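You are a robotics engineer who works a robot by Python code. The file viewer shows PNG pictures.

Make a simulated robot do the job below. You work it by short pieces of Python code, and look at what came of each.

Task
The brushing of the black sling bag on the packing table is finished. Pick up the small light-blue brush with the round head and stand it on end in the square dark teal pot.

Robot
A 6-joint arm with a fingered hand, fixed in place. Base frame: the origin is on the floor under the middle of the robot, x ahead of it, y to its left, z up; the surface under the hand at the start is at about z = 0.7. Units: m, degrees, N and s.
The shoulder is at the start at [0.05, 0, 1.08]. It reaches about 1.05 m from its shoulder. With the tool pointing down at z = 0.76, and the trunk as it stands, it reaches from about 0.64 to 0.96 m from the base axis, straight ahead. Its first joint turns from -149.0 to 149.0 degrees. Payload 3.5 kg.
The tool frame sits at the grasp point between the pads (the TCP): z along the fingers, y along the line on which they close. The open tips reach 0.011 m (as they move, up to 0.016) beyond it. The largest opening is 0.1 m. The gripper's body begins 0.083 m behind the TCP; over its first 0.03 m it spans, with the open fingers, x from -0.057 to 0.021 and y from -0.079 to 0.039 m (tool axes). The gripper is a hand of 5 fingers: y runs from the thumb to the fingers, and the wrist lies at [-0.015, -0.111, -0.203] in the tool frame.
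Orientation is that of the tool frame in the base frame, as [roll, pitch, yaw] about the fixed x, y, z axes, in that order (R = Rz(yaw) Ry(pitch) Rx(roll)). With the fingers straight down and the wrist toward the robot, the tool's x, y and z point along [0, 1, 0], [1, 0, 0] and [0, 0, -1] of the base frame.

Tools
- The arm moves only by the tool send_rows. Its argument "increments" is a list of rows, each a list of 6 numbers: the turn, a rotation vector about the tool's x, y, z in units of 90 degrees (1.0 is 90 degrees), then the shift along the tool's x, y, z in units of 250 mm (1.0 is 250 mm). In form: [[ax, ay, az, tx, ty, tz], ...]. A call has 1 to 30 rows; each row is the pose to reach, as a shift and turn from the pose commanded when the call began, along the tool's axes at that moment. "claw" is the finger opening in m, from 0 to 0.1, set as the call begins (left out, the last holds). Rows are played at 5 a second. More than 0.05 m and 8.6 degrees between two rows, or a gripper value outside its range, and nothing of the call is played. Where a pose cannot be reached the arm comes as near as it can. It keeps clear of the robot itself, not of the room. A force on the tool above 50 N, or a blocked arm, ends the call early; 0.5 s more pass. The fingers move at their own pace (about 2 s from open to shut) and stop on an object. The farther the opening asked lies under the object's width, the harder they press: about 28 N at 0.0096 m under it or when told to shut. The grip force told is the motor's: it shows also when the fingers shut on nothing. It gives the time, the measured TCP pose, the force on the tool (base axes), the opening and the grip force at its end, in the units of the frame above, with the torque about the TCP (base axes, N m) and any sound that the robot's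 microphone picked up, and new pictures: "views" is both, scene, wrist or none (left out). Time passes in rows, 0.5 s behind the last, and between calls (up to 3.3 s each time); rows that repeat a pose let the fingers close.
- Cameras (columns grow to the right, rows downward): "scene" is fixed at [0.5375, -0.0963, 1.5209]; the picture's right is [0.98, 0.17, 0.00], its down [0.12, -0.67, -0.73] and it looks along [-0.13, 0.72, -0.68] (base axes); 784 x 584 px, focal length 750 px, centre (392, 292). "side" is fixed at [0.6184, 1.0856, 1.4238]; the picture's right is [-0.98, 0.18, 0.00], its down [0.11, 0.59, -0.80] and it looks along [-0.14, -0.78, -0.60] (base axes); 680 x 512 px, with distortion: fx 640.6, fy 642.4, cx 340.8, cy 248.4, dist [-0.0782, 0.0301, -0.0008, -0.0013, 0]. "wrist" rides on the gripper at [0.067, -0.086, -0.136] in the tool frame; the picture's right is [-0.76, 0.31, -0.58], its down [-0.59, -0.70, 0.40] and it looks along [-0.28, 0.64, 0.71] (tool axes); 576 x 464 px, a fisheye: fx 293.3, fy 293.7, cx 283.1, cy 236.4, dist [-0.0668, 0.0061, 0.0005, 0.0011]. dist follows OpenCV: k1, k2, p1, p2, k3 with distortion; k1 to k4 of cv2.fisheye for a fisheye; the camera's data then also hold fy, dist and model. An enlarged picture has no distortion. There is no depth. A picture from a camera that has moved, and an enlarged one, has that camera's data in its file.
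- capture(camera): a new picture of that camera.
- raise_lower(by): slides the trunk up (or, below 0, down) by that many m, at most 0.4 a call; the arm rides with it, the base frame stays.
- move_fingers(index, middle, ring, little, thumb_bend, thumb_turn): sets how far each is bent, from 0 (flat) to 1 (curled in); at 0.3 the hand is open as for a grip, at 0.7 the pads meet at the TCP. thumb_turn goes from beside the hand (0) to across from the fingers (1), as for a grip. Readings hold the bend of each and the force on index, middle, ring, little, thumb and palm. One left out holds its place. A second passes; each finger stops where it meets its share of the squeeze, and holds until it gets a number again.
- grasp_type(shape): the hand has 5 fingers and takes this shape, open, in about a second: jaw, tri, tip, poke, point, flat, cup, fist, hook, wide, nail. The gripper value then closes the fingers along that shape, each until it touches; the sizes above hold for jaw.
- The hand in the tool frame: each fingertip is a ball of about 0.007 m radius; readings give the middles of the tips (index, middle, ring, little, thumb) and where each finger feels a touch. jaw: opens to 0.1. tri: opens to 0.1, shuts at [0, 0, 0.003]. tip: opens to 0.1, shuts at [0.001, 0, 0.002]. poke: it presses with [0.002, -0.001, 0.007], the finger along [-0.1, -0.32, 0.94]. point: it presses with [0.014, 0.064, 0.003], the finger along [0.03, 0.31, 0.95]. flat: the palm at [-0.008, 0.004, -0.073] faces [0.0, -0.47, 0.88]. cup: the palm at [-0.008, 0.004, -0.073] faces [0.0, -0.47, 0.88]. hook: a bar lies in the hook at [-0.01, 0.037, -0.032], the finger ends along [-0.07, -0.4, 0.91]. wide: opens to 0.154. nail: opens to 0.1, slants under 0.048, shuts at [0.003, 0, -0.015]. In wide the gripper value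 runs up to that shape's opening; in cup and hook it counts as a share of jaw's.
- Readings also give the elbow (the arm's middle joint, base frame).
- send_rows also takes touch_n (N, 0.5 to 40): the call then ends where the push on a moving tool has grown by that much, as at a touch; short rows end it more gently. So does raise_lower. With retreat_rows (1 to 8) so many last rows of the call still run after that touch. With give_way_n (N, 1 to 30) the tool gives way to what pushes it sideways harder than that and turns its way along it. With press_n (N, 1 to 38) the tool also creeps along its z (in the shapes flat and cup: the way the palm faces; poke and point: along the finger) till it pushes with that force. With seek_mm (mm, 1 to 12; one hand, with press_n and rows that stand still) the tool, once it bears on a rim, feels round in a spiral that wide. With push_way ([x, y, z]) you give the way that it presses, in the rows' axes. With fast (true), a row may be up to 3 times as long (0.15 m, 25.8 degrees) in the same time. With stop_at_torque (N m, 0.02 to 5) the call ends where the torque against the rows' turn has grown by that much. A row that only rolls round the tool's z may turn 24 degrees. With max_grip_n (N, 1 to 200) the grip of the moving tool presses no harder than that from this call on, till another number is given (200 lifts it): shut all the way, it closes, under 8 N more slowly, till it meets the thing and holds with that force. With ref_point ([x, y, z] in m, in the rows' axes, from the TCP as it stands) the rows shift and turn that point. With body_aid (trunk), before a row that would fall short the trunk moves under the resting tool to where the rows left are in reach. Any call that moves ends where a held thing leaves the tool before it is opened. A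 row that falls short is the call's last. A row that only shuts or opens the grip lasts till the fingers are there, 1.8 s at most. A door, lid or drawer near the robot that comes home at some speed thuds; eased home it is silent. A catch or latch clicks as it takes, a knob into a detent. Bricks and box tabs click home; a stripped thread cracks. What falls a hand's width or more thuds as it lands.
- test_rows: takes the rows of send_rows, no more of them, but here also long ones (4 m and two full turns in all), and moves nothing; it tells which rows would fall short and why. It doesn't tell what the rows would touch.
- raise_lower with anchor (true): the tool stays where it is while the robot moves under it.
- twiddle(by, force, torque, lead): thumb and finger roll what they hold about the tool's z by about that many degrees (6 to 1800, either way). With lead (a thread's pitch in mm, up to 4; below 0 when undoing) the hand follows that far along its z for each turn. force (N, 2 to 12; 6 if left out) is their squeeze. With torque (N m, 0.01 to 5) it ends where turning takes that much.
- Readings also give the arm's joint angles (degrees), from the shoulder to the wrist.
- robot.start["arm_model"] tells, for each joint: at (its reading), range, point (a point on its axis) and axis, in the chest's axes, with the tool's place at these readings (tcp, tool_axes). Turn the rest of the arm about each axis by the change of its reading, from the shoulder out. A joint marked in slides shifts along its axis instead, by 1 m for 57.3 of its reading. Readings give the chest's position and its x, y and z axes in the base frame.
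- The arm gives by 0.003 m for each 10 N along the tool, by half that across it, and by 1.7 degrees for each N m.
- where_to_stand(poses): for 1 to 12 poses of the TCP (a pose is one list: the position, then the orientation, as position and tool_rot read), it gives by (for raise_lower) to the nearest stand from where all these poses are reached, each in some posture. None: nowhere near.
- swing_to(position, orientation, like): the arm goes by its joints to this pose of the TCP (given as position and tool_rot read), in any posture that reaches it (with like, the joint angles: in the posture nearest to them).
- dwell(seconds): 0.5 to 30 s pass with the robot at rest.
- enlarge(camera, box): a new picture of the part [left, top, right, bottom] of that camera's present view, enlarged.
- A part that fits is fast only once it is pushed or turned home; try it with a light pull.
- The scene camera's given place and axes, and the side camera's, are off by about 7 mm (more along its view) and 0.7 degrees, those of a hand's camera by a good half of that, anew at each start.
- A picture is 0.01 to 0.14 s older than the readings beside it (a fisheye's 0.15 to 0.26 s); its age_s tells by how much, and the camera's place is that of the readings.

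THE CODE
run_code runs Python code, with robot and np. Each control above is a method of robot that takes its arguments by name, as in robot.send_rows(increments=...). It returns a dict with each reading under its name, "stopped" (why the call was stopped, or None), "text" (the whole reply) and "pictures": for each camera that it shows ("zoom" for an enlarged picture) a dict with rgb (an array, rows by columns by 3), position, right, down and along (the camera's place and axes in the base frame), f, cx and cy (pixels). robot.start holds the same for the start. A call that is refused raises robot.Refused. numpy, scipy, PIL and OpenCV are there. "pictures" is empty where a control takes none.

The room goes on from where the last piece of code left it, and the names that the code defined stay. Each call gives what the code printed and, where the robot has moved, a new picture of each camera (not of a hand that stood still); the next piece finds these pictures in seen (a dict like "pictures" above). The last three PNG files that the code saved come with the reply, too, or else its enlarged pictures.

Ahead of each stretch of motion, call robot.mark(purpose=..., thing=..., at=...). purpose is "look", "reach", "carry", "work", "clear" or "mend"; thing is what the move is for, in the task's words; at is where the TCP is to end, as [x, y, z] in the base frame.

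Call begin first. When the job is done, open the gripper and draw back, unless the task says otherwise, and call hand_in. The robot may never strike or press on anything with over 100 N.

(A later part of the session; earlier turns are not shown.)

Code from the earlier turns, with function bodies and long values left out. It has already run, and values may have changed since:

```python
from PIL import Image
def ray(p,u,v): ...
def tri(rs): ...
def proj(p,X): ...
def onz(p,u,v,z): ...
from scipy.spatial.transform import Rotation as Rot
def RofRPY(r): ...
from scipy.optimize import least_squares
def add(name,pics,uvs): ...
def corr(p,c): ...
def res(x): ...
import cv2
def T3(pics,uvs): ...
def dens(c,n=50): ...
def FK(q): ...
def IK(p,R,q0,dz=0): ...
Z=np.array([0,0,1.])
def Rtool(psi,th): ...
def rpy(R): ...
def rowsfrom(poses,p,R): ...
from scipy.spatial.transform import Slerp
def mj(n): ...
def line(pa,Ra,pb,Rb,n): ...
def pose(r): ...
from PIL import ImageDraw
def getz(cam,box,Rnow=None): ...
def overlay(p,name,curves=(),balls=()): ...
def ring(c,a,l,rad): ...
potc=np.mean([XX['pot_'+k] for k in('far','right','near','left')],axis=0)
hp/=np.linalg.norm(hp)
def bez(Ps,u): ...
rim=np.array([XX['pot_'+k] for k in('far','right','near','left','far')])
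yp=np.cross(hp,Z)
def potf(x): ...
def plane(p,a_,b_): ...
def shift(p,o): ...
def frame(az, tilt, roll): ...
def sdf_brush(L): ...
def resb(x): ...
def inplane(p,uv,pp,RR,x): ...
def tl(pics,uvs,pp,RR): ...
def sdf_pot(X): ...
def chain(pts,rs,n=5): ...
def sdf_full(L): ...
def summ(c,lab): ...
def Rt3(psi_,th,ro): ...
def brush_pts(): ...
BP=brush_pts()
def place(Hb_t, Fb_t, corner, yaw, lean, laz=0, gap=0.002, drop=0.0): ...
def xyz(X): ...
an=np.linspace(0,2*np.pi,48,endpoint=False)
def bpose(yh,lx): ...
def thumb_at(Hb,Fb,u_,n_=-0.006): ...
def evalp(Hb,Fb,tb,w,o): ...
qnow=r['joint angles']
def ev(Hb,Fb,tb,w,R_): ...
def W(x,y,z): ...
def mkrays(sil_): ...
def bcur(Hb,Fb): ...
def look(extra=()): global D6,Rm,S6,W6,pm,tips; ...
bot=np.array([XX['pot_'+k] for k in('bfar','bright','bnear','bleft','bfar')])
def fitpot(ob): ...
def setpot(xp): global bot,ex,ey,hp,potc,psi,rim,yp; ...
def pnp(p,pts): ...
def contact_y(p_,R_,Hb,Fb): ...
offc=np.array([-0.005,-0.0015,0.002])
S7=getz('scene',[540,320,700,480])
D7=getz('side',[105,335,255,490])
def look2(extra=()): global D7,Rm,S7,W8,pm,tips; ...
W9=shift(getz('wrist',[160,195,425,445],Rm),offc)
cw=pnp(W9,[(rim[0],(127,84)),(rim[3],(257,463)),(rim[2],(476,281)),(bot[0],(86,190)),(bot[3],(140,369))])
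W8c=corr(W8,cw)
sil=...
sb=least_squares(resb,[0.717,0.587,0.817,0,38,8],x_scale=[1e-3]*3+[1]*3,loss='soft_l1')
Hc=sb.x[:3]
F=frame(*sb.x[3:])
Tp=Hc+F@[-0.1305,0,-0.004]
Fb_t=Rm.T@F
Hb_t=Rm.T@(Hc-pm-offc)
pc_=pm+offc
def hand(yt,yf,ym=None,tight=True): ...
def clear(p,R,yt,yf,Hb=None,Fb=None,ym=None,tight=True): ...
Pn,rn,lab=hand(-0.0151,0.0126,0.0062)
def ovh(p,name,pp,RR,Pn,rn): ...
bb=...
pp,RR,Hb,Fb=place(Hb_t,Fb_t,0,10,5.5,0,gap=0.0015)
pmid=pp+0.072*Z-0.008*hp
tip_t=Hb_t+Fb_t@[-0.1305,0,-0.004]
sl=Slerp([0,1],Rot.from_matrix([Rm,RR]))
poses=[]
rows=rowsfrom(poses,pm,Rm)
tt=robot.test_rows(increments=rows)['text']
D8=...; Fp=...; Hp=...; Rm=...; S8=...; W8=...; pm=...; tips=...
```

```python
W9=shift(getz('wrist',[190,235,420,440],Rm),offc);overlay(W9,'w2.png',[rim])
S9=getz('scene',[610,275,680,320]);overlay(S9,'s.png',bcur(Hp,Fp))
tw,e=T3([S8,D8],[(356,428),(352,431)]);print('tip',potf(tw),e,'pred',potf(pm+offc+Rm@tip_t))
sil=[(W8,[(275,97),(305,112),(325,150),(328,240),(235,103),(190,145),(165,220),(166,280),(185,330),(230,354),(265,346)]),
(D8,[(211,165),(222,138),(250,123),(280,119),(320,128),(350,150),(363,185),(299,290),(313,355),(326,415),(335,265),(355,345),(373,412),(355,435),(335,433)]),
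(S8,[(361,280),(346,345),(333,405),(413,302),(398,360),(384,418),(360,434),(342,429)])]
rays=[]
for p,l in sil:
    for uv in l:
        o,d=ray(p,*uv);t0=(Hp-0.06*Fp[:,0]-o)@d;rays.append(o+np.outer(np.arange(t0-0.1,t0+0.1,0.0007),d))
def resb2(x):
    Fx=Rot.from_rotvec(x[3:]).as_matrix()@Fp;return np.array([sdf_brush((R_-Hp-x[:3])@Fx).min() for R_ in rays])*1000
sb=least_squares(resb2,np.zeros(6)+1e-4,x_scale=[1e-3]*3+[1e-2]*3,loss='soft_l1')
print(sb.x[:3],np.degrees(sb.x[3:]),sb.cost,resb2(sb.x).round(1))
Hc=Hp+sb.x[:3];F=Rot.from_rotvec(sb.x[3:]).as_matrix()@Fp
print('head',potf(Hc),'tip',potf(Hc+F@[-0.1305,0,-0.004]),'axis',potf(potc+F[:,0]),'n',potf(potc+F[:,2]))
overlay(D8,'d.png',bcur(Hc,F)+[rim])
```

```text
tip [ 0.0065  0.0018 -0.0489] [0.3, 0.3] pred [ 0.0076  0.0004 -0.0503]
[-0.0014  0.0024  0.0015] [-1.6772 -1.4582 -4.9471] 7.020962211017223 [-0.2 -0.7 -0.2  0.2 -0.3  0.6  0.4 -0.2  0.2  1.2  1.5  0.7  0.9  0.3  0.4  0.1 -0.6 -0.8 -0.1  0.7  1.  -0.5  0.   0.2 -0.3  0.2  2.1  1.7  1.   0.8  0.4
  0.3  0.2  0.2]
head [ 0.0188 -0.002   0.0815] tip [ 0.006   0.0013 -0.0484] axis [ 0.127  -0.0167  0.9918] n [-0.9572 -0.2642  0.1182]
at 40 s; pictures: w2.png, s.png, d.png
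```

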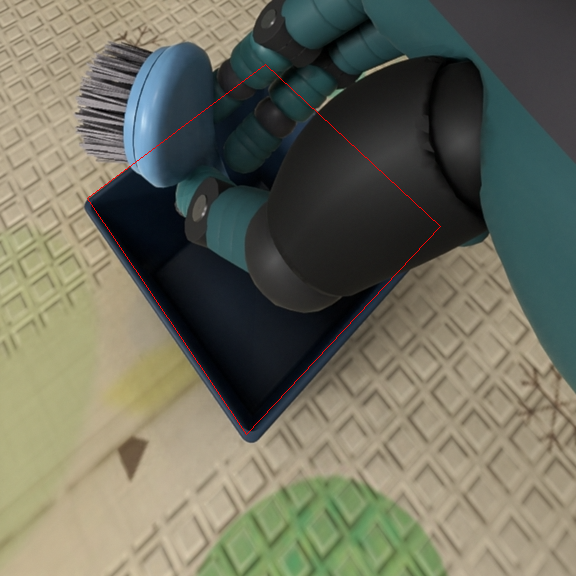

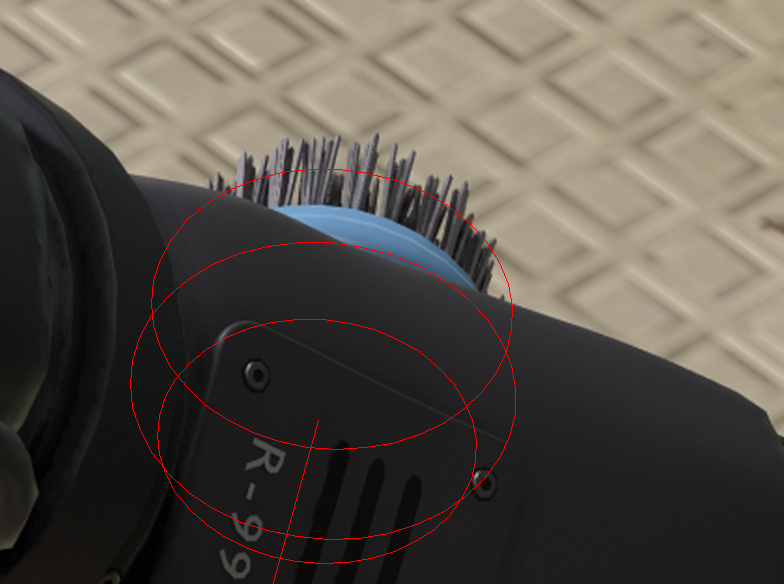

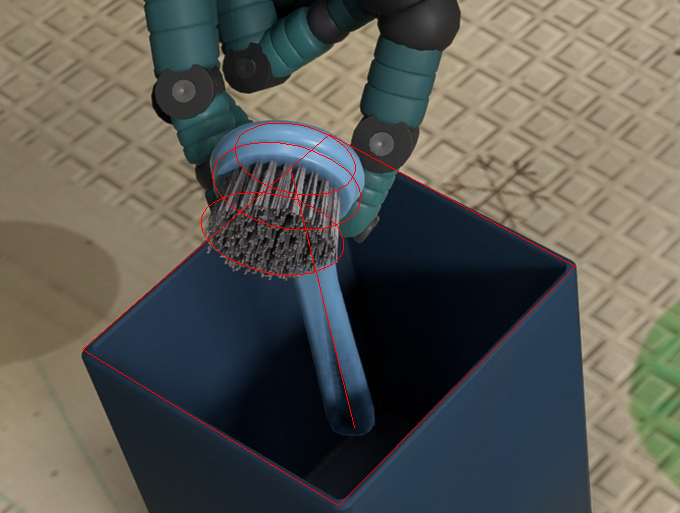

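```python
Fb_t=Rm.T@F;Hb_t=Rm.T@(Hc-pm-offc);tip_t=Hb_t+Fb_t@[-0.1305,0,-0.004]
print('tips in brush',(tips[[0,1,4]]+offc-Hc)@F)
def hand(yt,yf,ym=None,tight=True):
    I=np.interp;ym=yf if ym is None else ym
    th=[(0,yt,0.003),(0,I(yt,[-0.0584,-0.0358,-0.0296,-0.015,-0.008],[-0.058,-0.0465,-0.041,-0.027,-0.021]),I(yt,[-0.0584,-0.03,-0.008],[-0.016,-0.0165,-0.014])),(0.001,I(yt,[-0.03,-0.015],[-0.047,-0.039]),-0.048),(0.002,-0.036,-0.066),(0.003,-0.03,-0.087)]
    k=[0.007,0.02,0.034,0.056]
    ix=[(0.0087,yf,0.004),(0.007,I(yf,k,[0.012,0.024,0.035,0.05]),-0.01),(0.007,I(yf,k,[0.02,0.028,0.034,0.041]),-0.034),(0.006,0.027,-0.074)]
    mi=[(-0.009,ym,0.004),(-0.010,I(ym,k,[0.015,0.028,0.041,0.058]),-0.010),(-0.010,I(ym,k,[0.034,0.0425,0.049,0.058]),-0.035),(-0.0098,0.034,-0.078)]
    ri=[(-0.023,-0.02,-0.051),(-0.024,-0.007,-0.044),(-0.026,0.015,-0.036),(-0.029,0.029,-0.075)] if tight else [(-0.0234,-0.017,-0.043),(-0.024,-0.003,-0.040),(-0.026,0.019,-0.035),(-0.029,0.029,-0.075)]
    li=[(-0.032,-0.017,-0.06) if tight else (-0.033,-0.016,-0.05),(-0.040,0.005 if tight else 0.009,-0.043 if tight else -0.042),(-0.046,0.019,-0.077),(-0.044,-0.03,-0.11)]
    out=[chain(np.array(c,float),rr) for c,rr in((th,[.007,.0092,.0108,.015,.015]),(ix,[.007,.0072,.0092,.01]),(mi,[.007,.0072,.0095,.0105]),(ri,[.007,.007,.009,.01]),(li,[.007,.0085,.011,.014]))]
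    return np.vstack([o[0] for o in out]),np.concatenate([o[1] for o in out]),sum([[n_]*len(o[1]) for n_,o in zip('TIMRL',out)],[])
BP=np.vstack([BP[:72],np.c_[0.0188*np.cos(an),0.0188*np.sin(an),np.full(48,-0.0245)]])
for lean in (5.5,7):
    bb=[]
    for yaw in range(6,25,2):
        for laz in (-20,-10,0,10,20):
            pp,RR,Hb,Fb=place(Hb_t,Fb_t,0,yaw,lean,laz,gap=0.0015);cp,cb_,lab=clear(pp,RR,-0.0215,0.0185,Hb,Fb,0.011);bb.append((round(1000*cp.min(),1),yaw,laz,rpy(RR).round(0),potf(pp),summ(cp,lab),summ(cb_,lab)))
    bb.sort(key=lambda b:-b[0])
    for b in bb[:5]: print(lean,str(b).replace('np.float64',''))
```

```text
tips in brush [[-0.0224  0.0171 -0.0074]
 [-0.0354  0.0075  0.007 ]
 [-0.0251 -0.0126  0.0012]]
5.5 ((-2.2), 18, 0, array([-172.,  -40.,   72.]), array([ 0.0204,  0.002 , -0.0147]), {'T': (2.6), 'I': (6.6), 'M': (2.4), 'R': (3.5), 'L': (-2.2)}, {'T': (2.2), 'I': (5.9), 'M': (3.5), 'R': (37.8), 'L': (51.9)})
5.5 ((-2.3), 18, 10, array([-171.,  -40.,   71.]), array([ 0.0204,  0.0018, -0.0148]), {'T': (2.6), 'I': (6.7), 'M': (2.3), 'R': (3.3), 'L': (-2.3)}, {'T': (2.2), 'I': (5.9), 'M': (3.5), 'R': (37.8), 'L': (51.9)})
5.5 ((-2.4), 18, -10, array([-173.,  -40.,   73.]), array([ 0.0204,  0.0023, -0.0147]), {'T': (2.6), 'I': (6.4), 'M': (2.5), 'R': (3.6), 'L': (-2.4)}, {'T': (2.2), 'I': (5.9), 'M': (3.5), 'R': (37.8), 'L': (51.9)})
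5.5 ((-2.7), 16, 0, array([-172.,  -40.,   74.]), array([ 0.0201,  0.0024, -0.0147]), {'T': (3.9), 'I': (6.1), 'M': (1.7), 'R': (2.1), 'L': (-2.7)}, {'T': (2.2), 'I': (5.9), 'M': (3.5), 'R': (37.8), 'L': (51.9)})
5.5 ((-2.8), 16, -10, array([-173.,  -40.,   75.]), array([ 0.0201,  0.0026, -0.0147]), {'T': (3.9), 'I': (6.0), 'M': (1.7), 'R': (2.2), 'L': (-2.8)}, {'T': (2.2), 'I': (5.9), 'M': (3.5), 'R': (37.8), 'L': (51.9)})
7 ((-0.8), 16, 0, array([-172.,  -39.,   74.]), array([ 0.0193,  0.0019, -0.0149]), {'T': (3.9), 'I': (7.1), 'M': (1.9), 'R': (3.2), 'L': (-0.8)}, {'T': (2.2), 'I': (5.9), 'M': (3.5), 'R': (37.8), 'L': (51.9)})
7 ((-0.9), 16, -10, array([-174.,  -39.,   75.]), array([ 0.0198,  0.0027, -0.0148]), {'T': (3.9), 'I': (6.2), 'M': (2.0), 'R': (3.4), 'L': (-0.9)}, {'T': (2.2), 'I': (5.9), 'M': (3.5), 'R': (37.8), 'L': (51.9)})
7 ((-1.1), 16, 10, array([-171.,  -38.,   73.]), array([ 0.0193,  0.0016, -0.0149]), {'T': (4.0), 'I': (7.3), 'M': (1.7), 'R': (2.8), 'L': (-1.1)}, {'T': (2.2), 'I': (5.9), 'M': (3.5), 'R': (37.8), 'L': (51.9)})
7 ((-1.1), 18, -10, array([-174.,  -39.,   73.]), array([ 0.02  ,  0.0023, -0.0148]), {'T': (2.5), 'I': (6.6), 'M': (2.7), 'R': (4.7), 'L': (-1.1)}, {'T': (2.2), 'I': (5.9), 'M': (3.5), 'R': (37.8), 'L': (51.9)})
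7 ((-1.3), 16, -20, array([-175.,  -40.,   76.]), array([ 0.0198,  0.003 , -0.0148]), {'T': (3.9), 'I': (5.9), 'M': (2.2), 'R': (3.3), 'L': (-1.3)}, {'T': (2.2), 'I': (5.9), 'M': (3.5), 'R': (37.8), 'L': (51.9)})
at 40 s; pictures: none, as the robot has not moved
```

```python
pp,RR,Hb,Fb=place(Hb_t,Fb_t,0,16,7,0,gap=0.0015)
p1=pp+0.006*Z-offc
poses=[]
sl=Slerp([0,1],Rot.from_matrix([Rm,RR]))
for u in mj(8):
    poses.append((pm+(p1-pm)*u,sl(min(1,1.3*u)).as_matrix()))
print([round(1000*clear(p_+offc,R_,-0.016,0.0126,ym=0.005)[0].min(),1) for p_,R_ in poses])
r=robot.send_rows(increments=rowsfrom(poses,pm,Rm));print(r['text'],p1,rpy(RR))
def look3():
    global pm,Rm,tips,S8,D8,W8,Hp,Fp
    pm,Rm=pose(r);tips=pm+np.array(r['fingertips'])@Rm.T
    Hp=pm+offc+Rm@Hb_t;Fp=Rm@Fb_t
    S8=getz('scene',[555,310,700,440]);D8=getz('side',[110,335,245,455]);W8=shift(getz('wrist',[180,210,350,380],Rm),offc)
    overlay(S8,'s.png',[rim]);overlay(D8,'d.png',bcur(Hp,Fp)+[rim]);overlay(W8,'w.png',bcur(Hp,Fp)+[rim])
    print('tip',potf(pm+offc+Rm@tip_t),'head',potf(Hp),'head gap',sdf_pot(Hp+BP@Fp.T).min())
look3()
```

```text
[np.float64(51.9), np.float64(45.4), np.float64(35.8), np.float64(24.9), np.float64(15.7), np.float64(9.0), np.float64(5.0), np.float64(3.5)]
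clock: 41.8
position: [0.7238, 0.5767, 0.8181]
tool_rot: [-172.3, -38.4, 74.1]
force: [0.5, 0.3, -0.5]
ft_torque: [-0.01, 0.05, 0.02]
gripper_width: 0.0105
grip_force: 7.0
shape: tri
bend: [0.66, 0.71, 1.0, 1.0, 0.63, 1.0]
finger forces: [2.0, 3.6, 0.0, 0.1, 5.5, 0.0]
fingertips: [[0.0091, 0.0126, 0.0026], [-0.0087, 0.0049, 0.0025], [-0.0237, -0.0193, -0.0547], [-0.0321, -0.0164, -0.0622], [0.0002, -0.0159, 0.0021]]
touch: [[0.011, 0.0091, -0.0061], [-0.0061, 0.0041, 0.0099], -, -, [0.0017, -0.011, 0.0029]]
joint angles: [-39.5, 81.9, 0.0, 14.1, -9.3, -35.6, 71.0]
elbow: [0.5284, 0.3953, 0.9944]
joints allow a turn about the tool's z of: [60.0, -20.0]
trunk travel left (down, up): [-0.575, 0.135]
chest position: [-0.0001, 0.0028, 1.0798]
chest axes: [[1.0, 0.0, 0.0006], [0.0, 1.0, -0.0017], [-0.0006, 0.0017, 1.0]] [0.7235 0.5759 0.8173] [-172.4468  -38.541    74.1771]
tip [ 0.0137 -0.0009 -0.1132] head [ 0.026  -0.0017  0.0168] head gap 0.003690360977649794
at 42 s; pictures: scene, wrist, side, s.png, d.png, w.png
```

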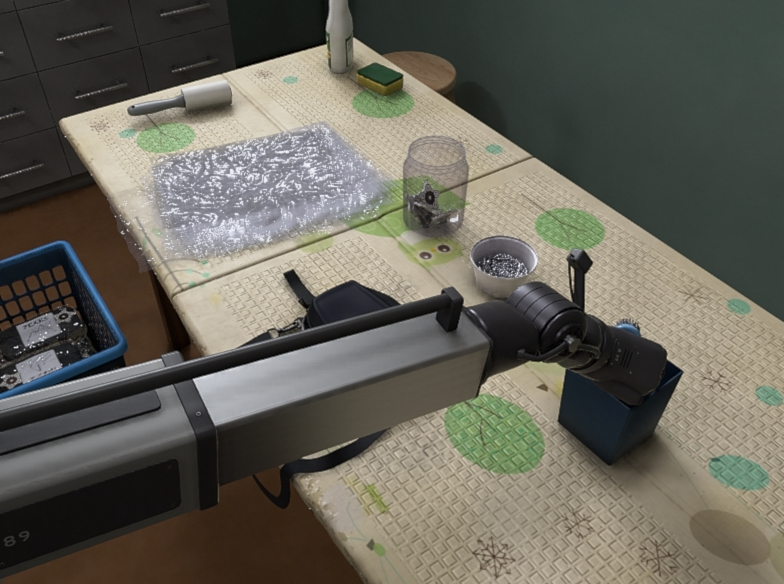

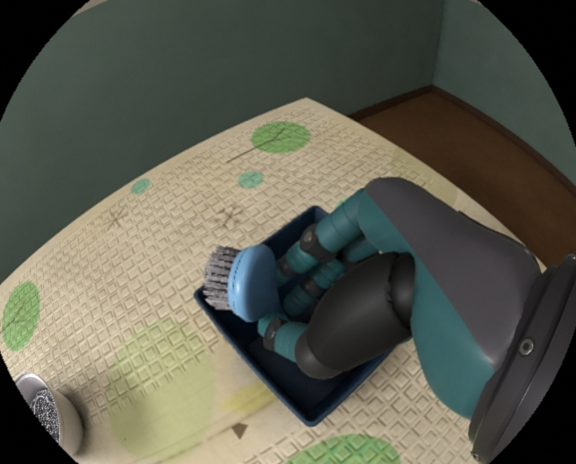

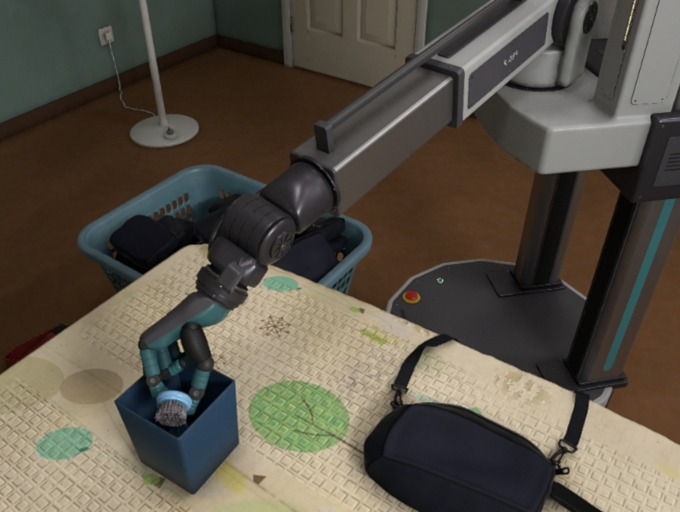

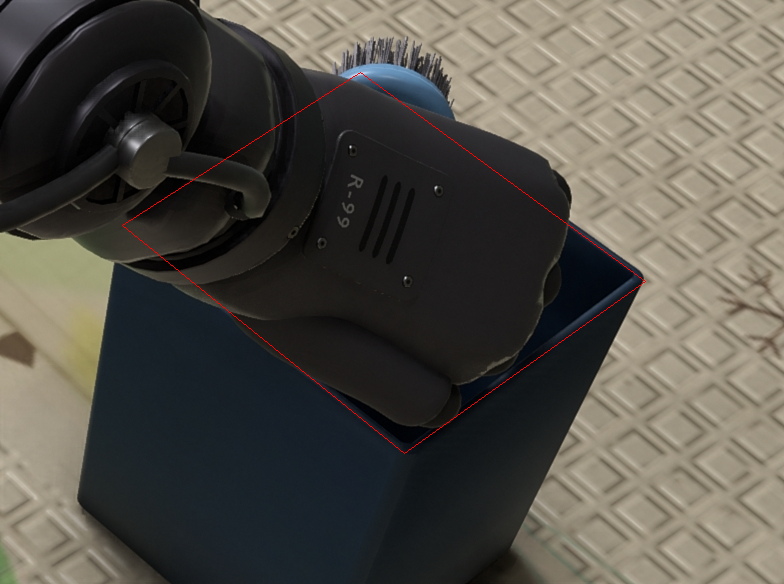

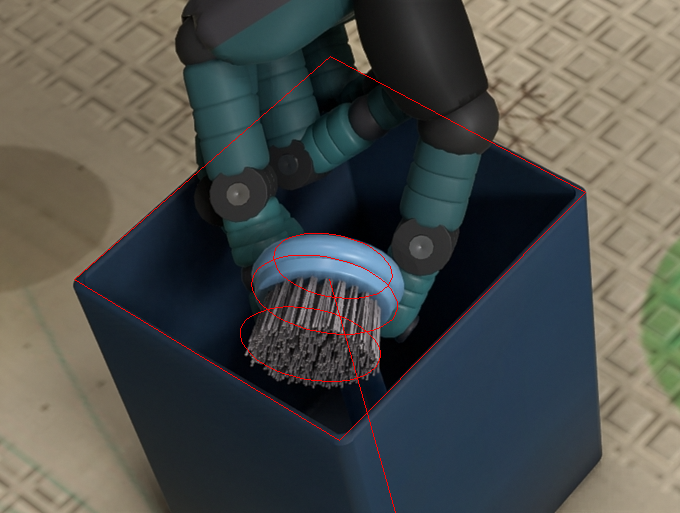

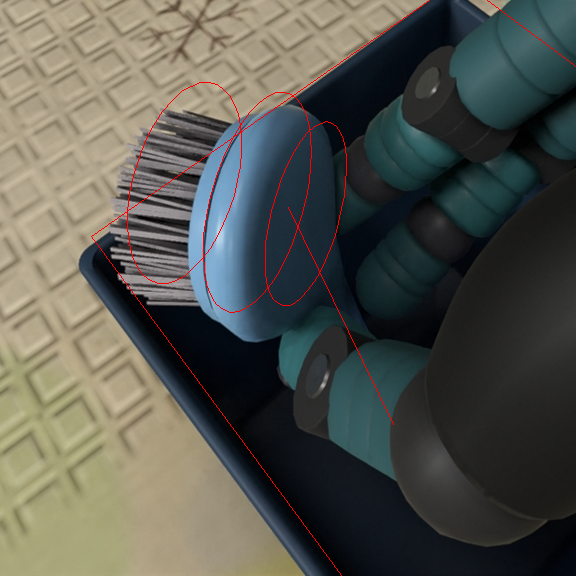

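```python
rows=rowsfrom([(pm-0.001*k*Z-0.0007*hp*min(1,k/3),Rm) for k in range(1,9)],pm,Rm)
r=robot.send_rows(increments=rows,touch_n=1.2);print(r['text'])
look3()
```

```text
clock: 44.0
position: [0.7236, 0.5767, 0.8113]
tool_rot: [-172.3, -38.4, 74.1]
force: [0.5, -0.8, 0.5]
ft_torque: [0.01, -0.06, 0.0]
gripper_width: 0.0114
grip_force: 6.8
shape: tri
bend: [0.67, 0.71, 1.0, 1.0, 0.63, 1.0]
finger forces: [2.0, 3.6, 0.0, 0.0, 5.4, 0.1]
fingertips: [[0.0084, 0.0125, 0.0036], [-0.0089, 0.0046, 0.0021], [-0.0237, -0.0193, -0.0547], [-0.0321, -0.0164, -0.0622], [0.0002, -0.0159, 0.0021]]
touch: [[0.0105, 0.0095, -0.0055], [-0.0051, 0.0034, 0.0103], -, -, [0.0011, -0.0108, 0.0039]]
joint angles: [-39.5, 81.5, 0.0, 14.1, -9.3, -35.2, 71.1]
elbow: [0.5309, 0.3946, 0.9887]
joints allow a turn about the tool's z of: [60.0, -20.0]
trunk travel left (down, up): [-0.575, 0.135]
chest position: [-0.0001, 0.0028, 1.0798]
chest axes: [[1.0, 0.0, 0.0006], [0.0, 1.0, -0.0017], [-0.0006, 0.0017, 1.0]]
stopped in row 8: the force on the tool changed by as much as was asked; the commanded pose now lies on the row's line, as far along as the tool got
tip [ 0.0137 -0.0011 -0.12  ] head [ 0.026  -0.0019  0.01  ] head gap 0.0012339637308106423
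at 44 s; pictures: scene, wrist, side, s.png, d.png, w.png
```

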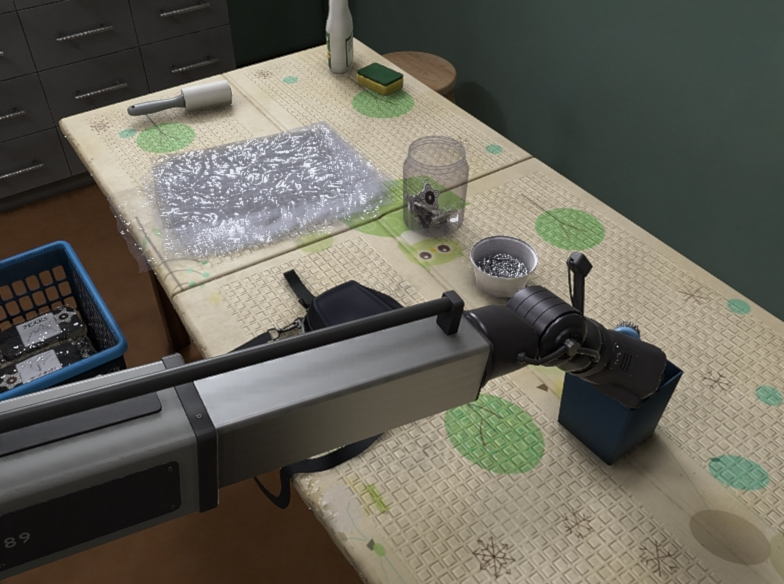

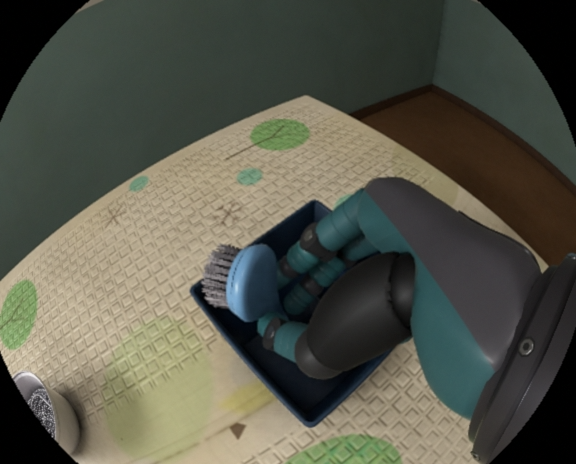

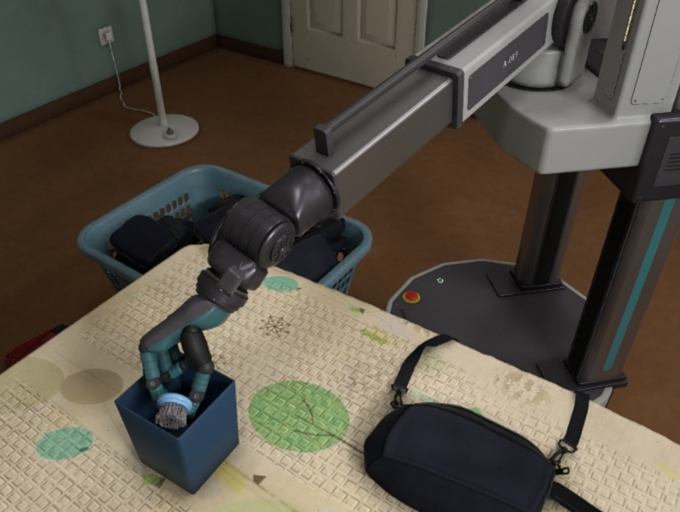

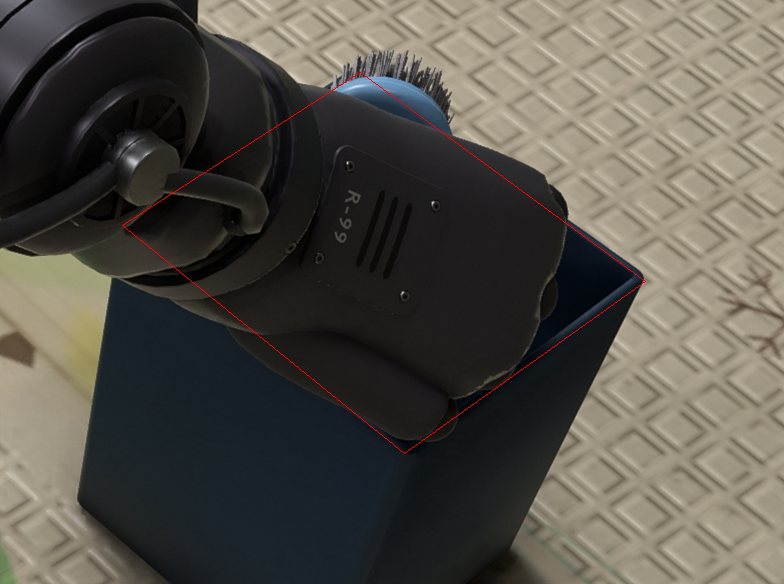

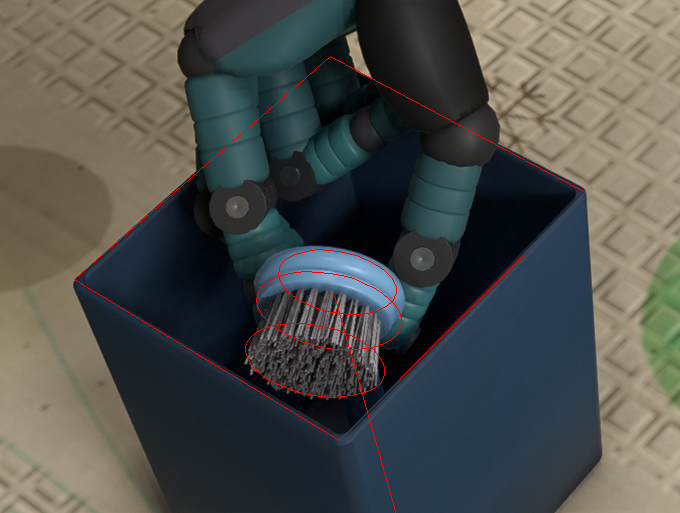

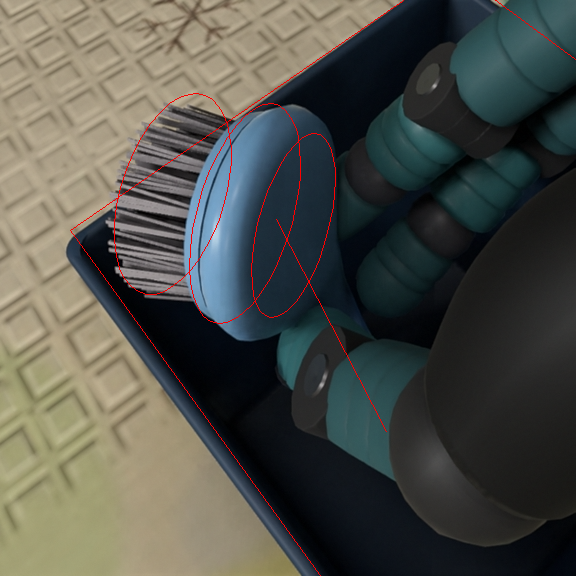

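```python
robot.mark(purpose='clear',thing='small light-blue brush',at=[float(v) for v in pm-0.07*hp+0.13*Z])
r=robot.move_fingers(index=0.60,middle=0.665,thumb_bend=0.585);print(r['text'])
look3()
```

```text
clock: 45.1
position: [0.7233, 0.5765, 0.8109]
tool_rot: [-172.3, -38.4, 74.1]
force: [-0.1, 0.4, -0.1]
mean force: [0.02, -0.06, -0.06]
ft_torque: [0.01, 0.01, 0.01]
gripper_width: 0.0281
grip_force: 0.1
shape: fingers
bend: [0.6, 0.65, 1.0, 1.0, 0.58, 1.0]
finger forces: [0.1, 0.1, 0.1, 0.1, 0.1, 0.1]
fingertips: [[0.0056, 0.0198, 0.0037], [-0.011, 0.0123, 0.0043], [-0.0237, -0.0193, -0.0547], [-0.0321, -0.0164, -0.0622], [-0.0024, -0.023, 0.0033]]
joint angles: [-39.5, 81.5, 0.0, 14.1, -9.3, -35.2, 71.1]
elbow: [0.5309, 0.3946, 0.9887]
trunk travel left (down, up): [-0.575, 0.135]
chest position: [-0.0002, 0.0028, 1.0798]
chest axes: [[1.0, 0.0, 0.0006], [0.0, 1.0, -0.0017], [-0.0006, 0.0017, 1.0]]
tip [ 0.0135 -0.0014 -0.1204] head [ 0.0258 -0.0022  0.0096] head gap 0.0012119182000518078
at 45 s; pictures: scene, wrist, side, s.png, d.png, w.png
```

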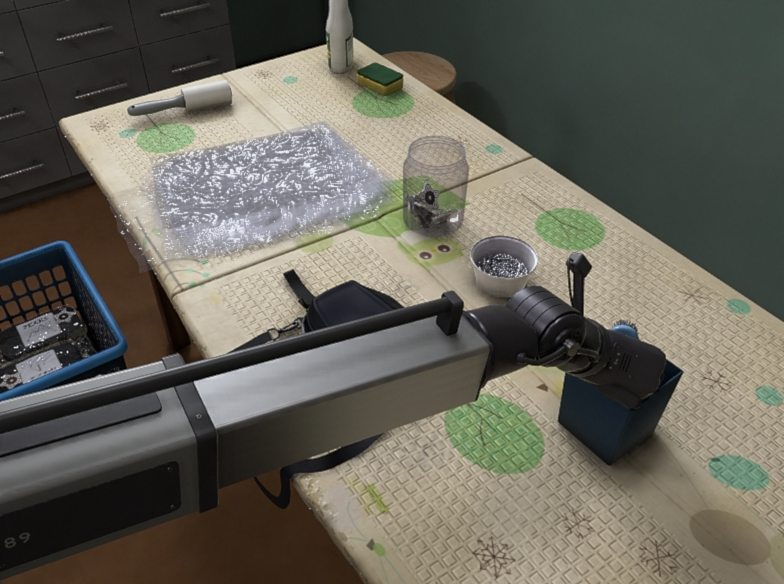

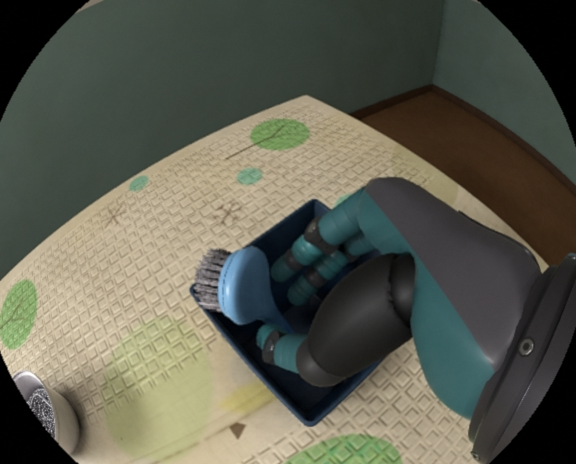

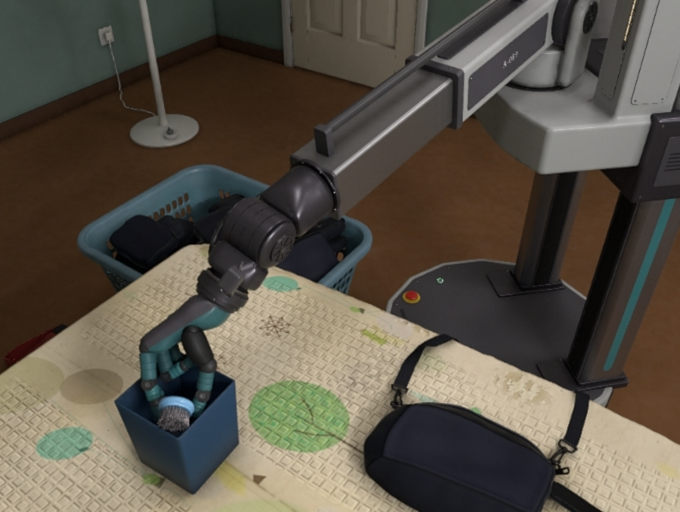

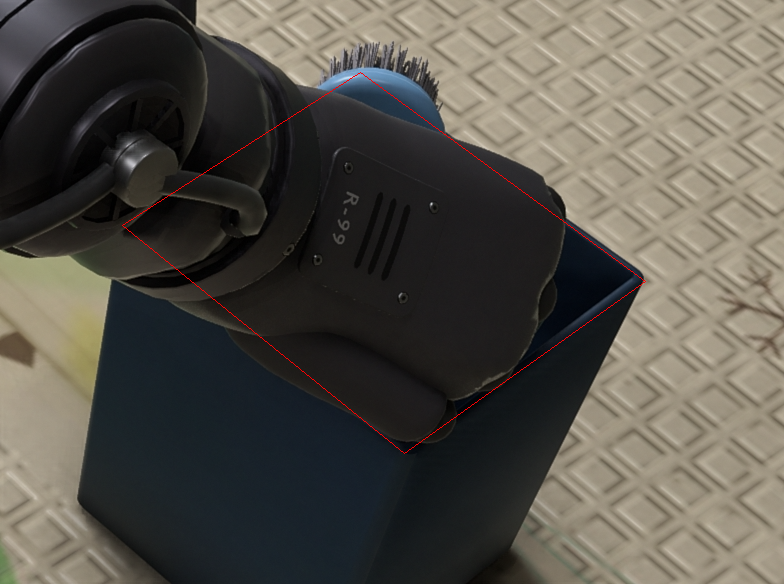

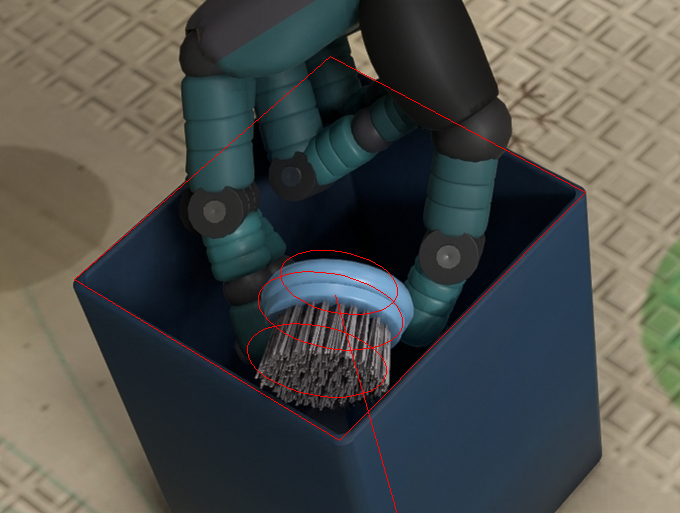

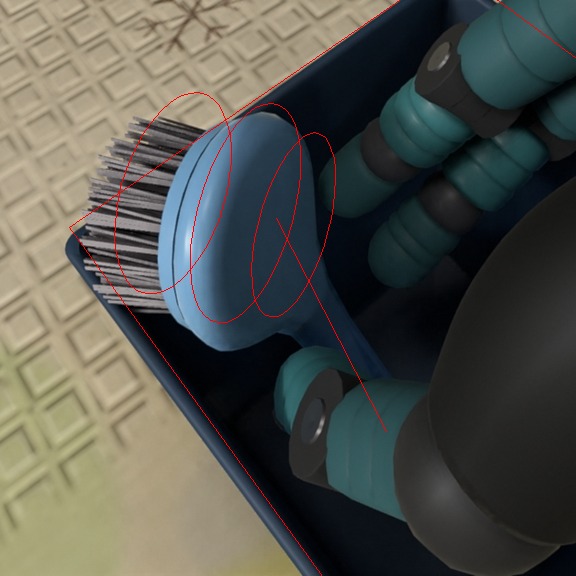

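```python
Tp=pm+offc+Rm@tip_t
Hn=Hp+0.004*hp-0.002*yp
v=np.cross(Hp-Tp,Hn-Tp)/0.13**2;Fn=Rot.from_rotvec(v).as_matrix()@Fp
best=None
for b1 in (0.006,0.010,0.014):
  for l1 in (-0.006,-0.003,0,0.003):
    pe_=pm+0.062*Z-0.040*hp-0.006*yp
    ctrlp=[pm,pm+0.016*Z-b1*hp+l1*yp,pe_]
    cs=[clear(bez(ctrlp,u)+offc,Rm,-0.023,0.0198,Hn,Fn,0.0123) for u in np.linspace(0.1,1,19)]
    sc=(round(1000*min(c[0].min() for c in cs),1),round(1000*min(c[1].min() for c in cs),1));print(b1,l1,sc)
    if best is None or min(sc[0]+1.5,sc[1])>best[0]: best=(min(sc[0]+1.5,sc[1]),ctrlp)
ctrlp=best[1]
if best[0]>2:
    us_=[0.04,0.14,0.3,0.5,0.72,0.9,1.0]
    r=robot.send_rows(increments=rowsfrom([(bez(ctrlp,u),Rm) for u in us_],pm,Rm));print(r['stopped'],r['position'],r['force'],r['finger forces'])
    if r['stopped'] is None:
        p_,R_=pose(r);pend=np.array([0.655,0.475,0.975])
        print(IK(pend,Rtool(80,-22),qnow).round(0))
        r=robot.send_rows(increments=rowsfrom(line(p_,R_,pend,Rtool(80,-22),8),p_,R_),claw=0.1);print(r['text'])
    S8=getz('scene',[545,300,705,480]);D8=getz('side',[105,340,255,500])
    overlay(S8,'s.png',[rim,bot]);overlay(D8,'d.png',[rim,bot])
```

```text
0.006 -0.006 (np.float64(0.5), np.float64(3.2))
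0.006 -0.003 (np.float64(0.7), np.float64(2.7))
0.006 0 (np.float64(1.0), np.float64(2.2))
0.006 0.003 (np.float64(1.3), np.float64(1.7))
0.01 -0.006 (np.float64(0.1), np.float64(3.6))
0.01 -0.003 (np.float64(0.4), np.float64(3.1))
0.01 0 (np.float64(0.6), np.float64(2.6))
0.01 0.003 (np.float64(0.9), np.float64(2.2))
0.014 -0.006 (np.float64(-0.3), np.float64(4.0))
0.014 -0.003 (np.float64(-0.0), np.float64(3.5))
0.014 0 (np.float64(0.3), np.float64(3.0))
0.014 0.003 (np.float64(0.5), np.float64(2.6))
None [0.718, 0.5345, 0.8743] [0.6, 0.6, -0.5] [0.0, 0.0, 0.0, 0.0, 0.0, 0.0]
[-40.  97.  -0.   9. -18. -59.  62.]
clock: 49.2
position: [0.6554, 0.4765, 0.9756]
tool_rot: [-180.0, -22.3, 80.0]
force: [0.3, -0.4, -0.6]
ft_torque: [-0.03, 0.02, 0.03]
gripper_width: 0.0997
grip_force: 0.1
shape: tri
bend: [0.3, 0.3, 0.94, 0.96, 0.28, 0.98]
finger forces: [0.0, 0.1, 0.0, 0.0, 0.1, 0.0]
fingertips: [[0.0097, 0.0549, -0.0003], [-0.0099, 0.0581, 0.0043], [-0.0242, -0.017, -0.0408], [-0.0333, -0.0151, -0.048], [0.0, -0.0581, 0.0025]]
joint angles: [-40.0, 97.1, 0.0, 8.8, -18.0, -58.4, 61.7]
elbow: [0.4543, 0.3398, 1.1457]
joints allow a turn about the tool's z of: [100.0, -180.0]
trunk travel left (down, up): [-0.575, 0.135]
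chest position: [-0.0003, 0.0026, 1.0798]
chest axes: [[1.0, 0.0, 0.0008], [0.0, 1.0, -0.0016], [-0.0008, 0.0016, 1.0]]
at 49 s; pictures: scene, wrist, side, s.png, d.png
```

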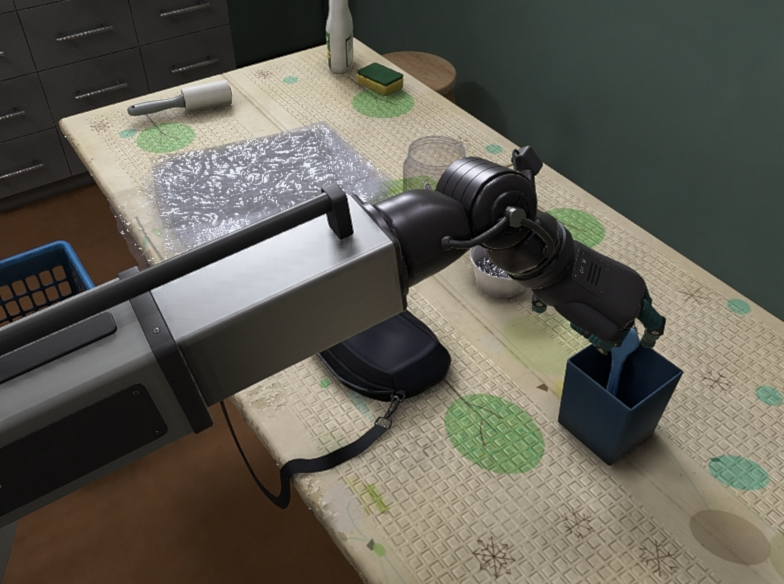

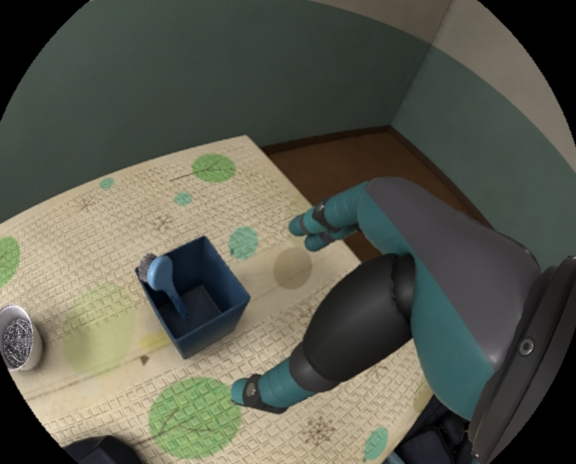

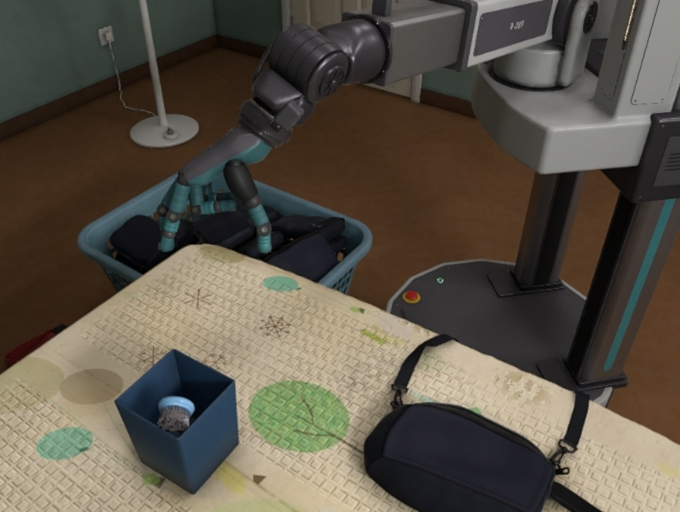

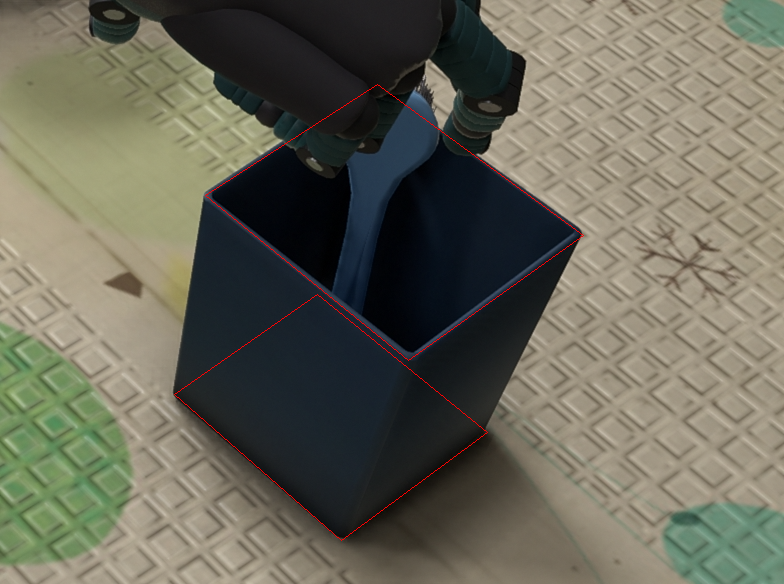

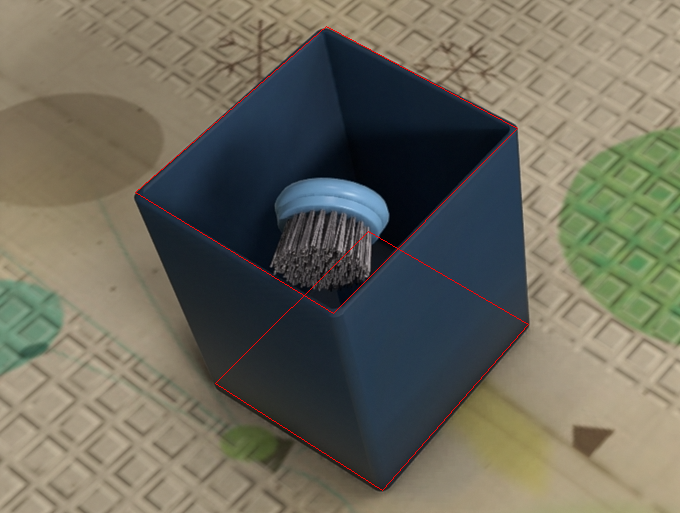

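```python
pm,Rm=pose(r)
def snap():
    return shift(getz('wrist',[125,240,215,330],Rm),offc),getz('side',[140,385,215,445]),getz('scene',[590,325,660,410])
robot.dwell(seconds=0.5);A=snap()
r=robot.dwell(seconds=5);Bq=snap()
def msk(p):
    im=cv2.GaussianBlur(p['rgb'],(5,5),0).astype(int);m=(im[...,2]-im[...,0]>30)&(im[...,2]>105);ys,xs=np.nonzero(m);return len(xs),round(xs.mean(),1),round(ys.mean(),1)
for a_,b_ in zip(A,Bq): print(msk(a_),msk(b_))
gain=lambda im:np.clip((im/255.)**0.6*255,0,255).astype(np.uint8)
Image.fromarray(np.hstack([gain(A[0]['rgb']),gain(Bq[0]['rgb'])])).save('cmpw.png')
Image.fromarray(np.hstack([gain(A[2]['rgb'][:,150:634]),gain(Bq[2]['rgb'][:,150:634])])).save('cmps.png')
overlay(Bq[1],'d.png',bcur(Hn,Fn)+[rim])
print('pred tip px',proj(Bq[0],Tp),'lean if tip unmoved',np.degrees(np.arccos(Fn[2,0])))
```

```text
(9447, np.float64(235.1), np.float64(209.9)) (8069, np.float64(230.2), np.float64(191.0))
(100831, np.float64(499.0), np.float64(316.7)) (100906, np.float64(499.3), np.float64(316.9))
(678, np.float64(444.3), np.float64(38.5)) (670, np.float64(443.0), np.float64(38.9))
pred tip px [[397.3921 430.2013]] lean if tip unmoved 8.89132523033252
at 55 s; pictures: scene, wrist, side, cmpw.png, cmps.png, d.png
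```

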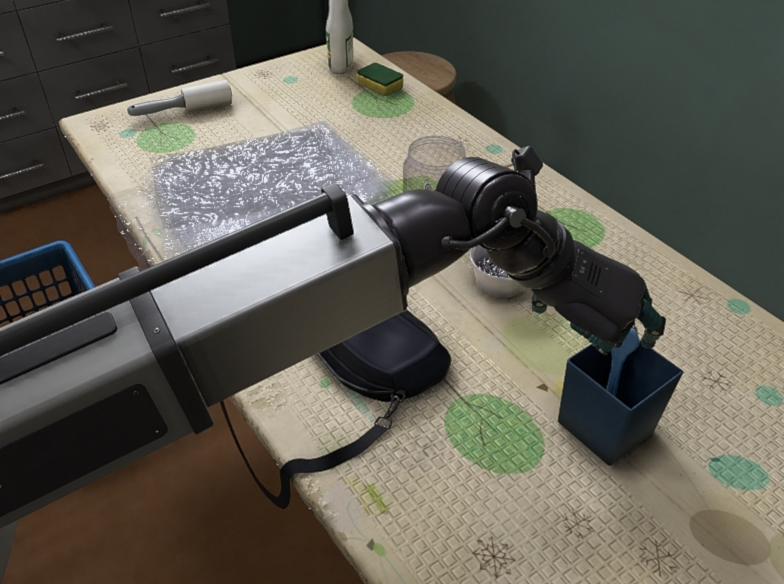

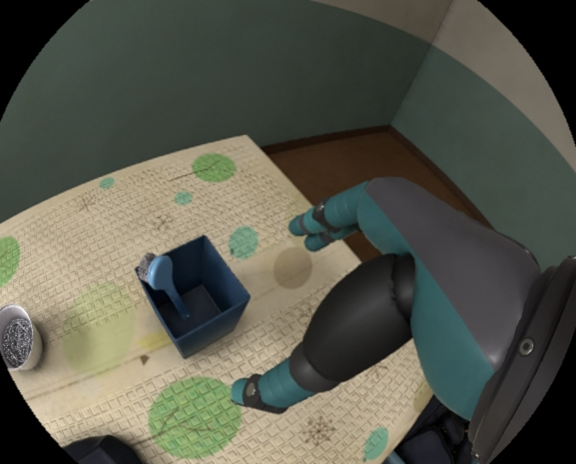

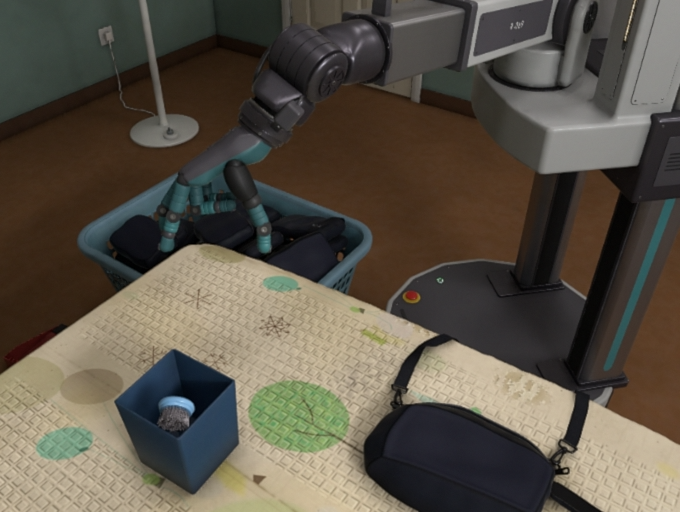

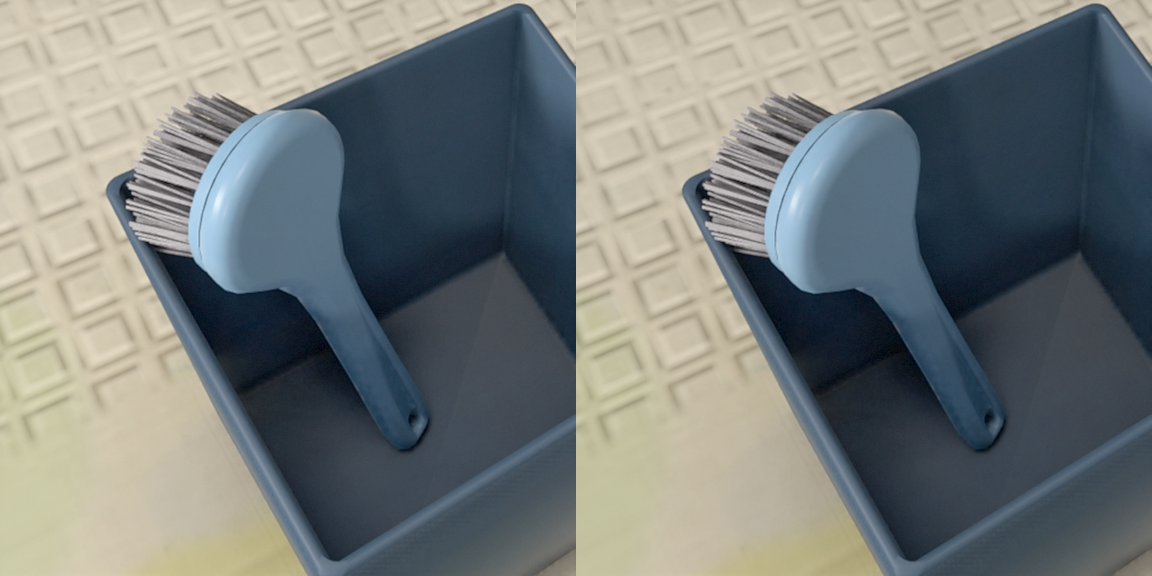

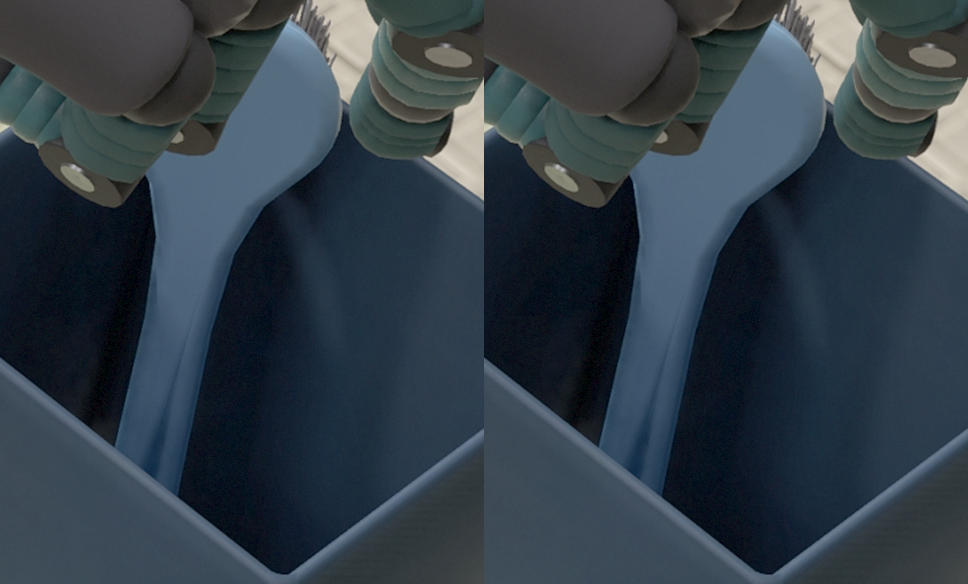

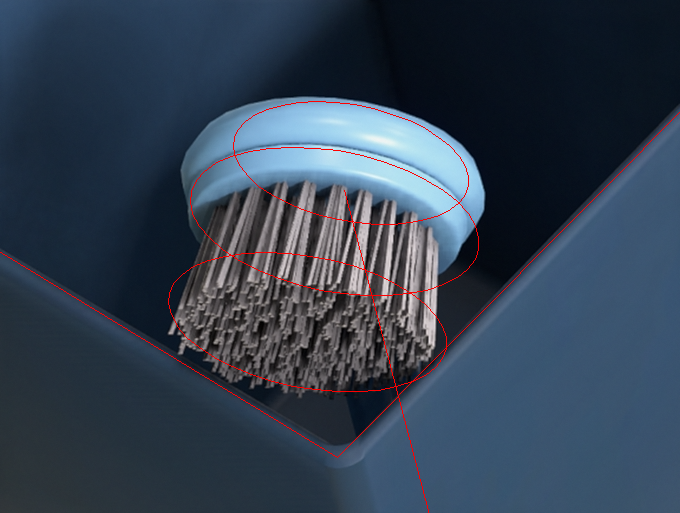

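Request:
hand_in()

```text
Handed in.
```

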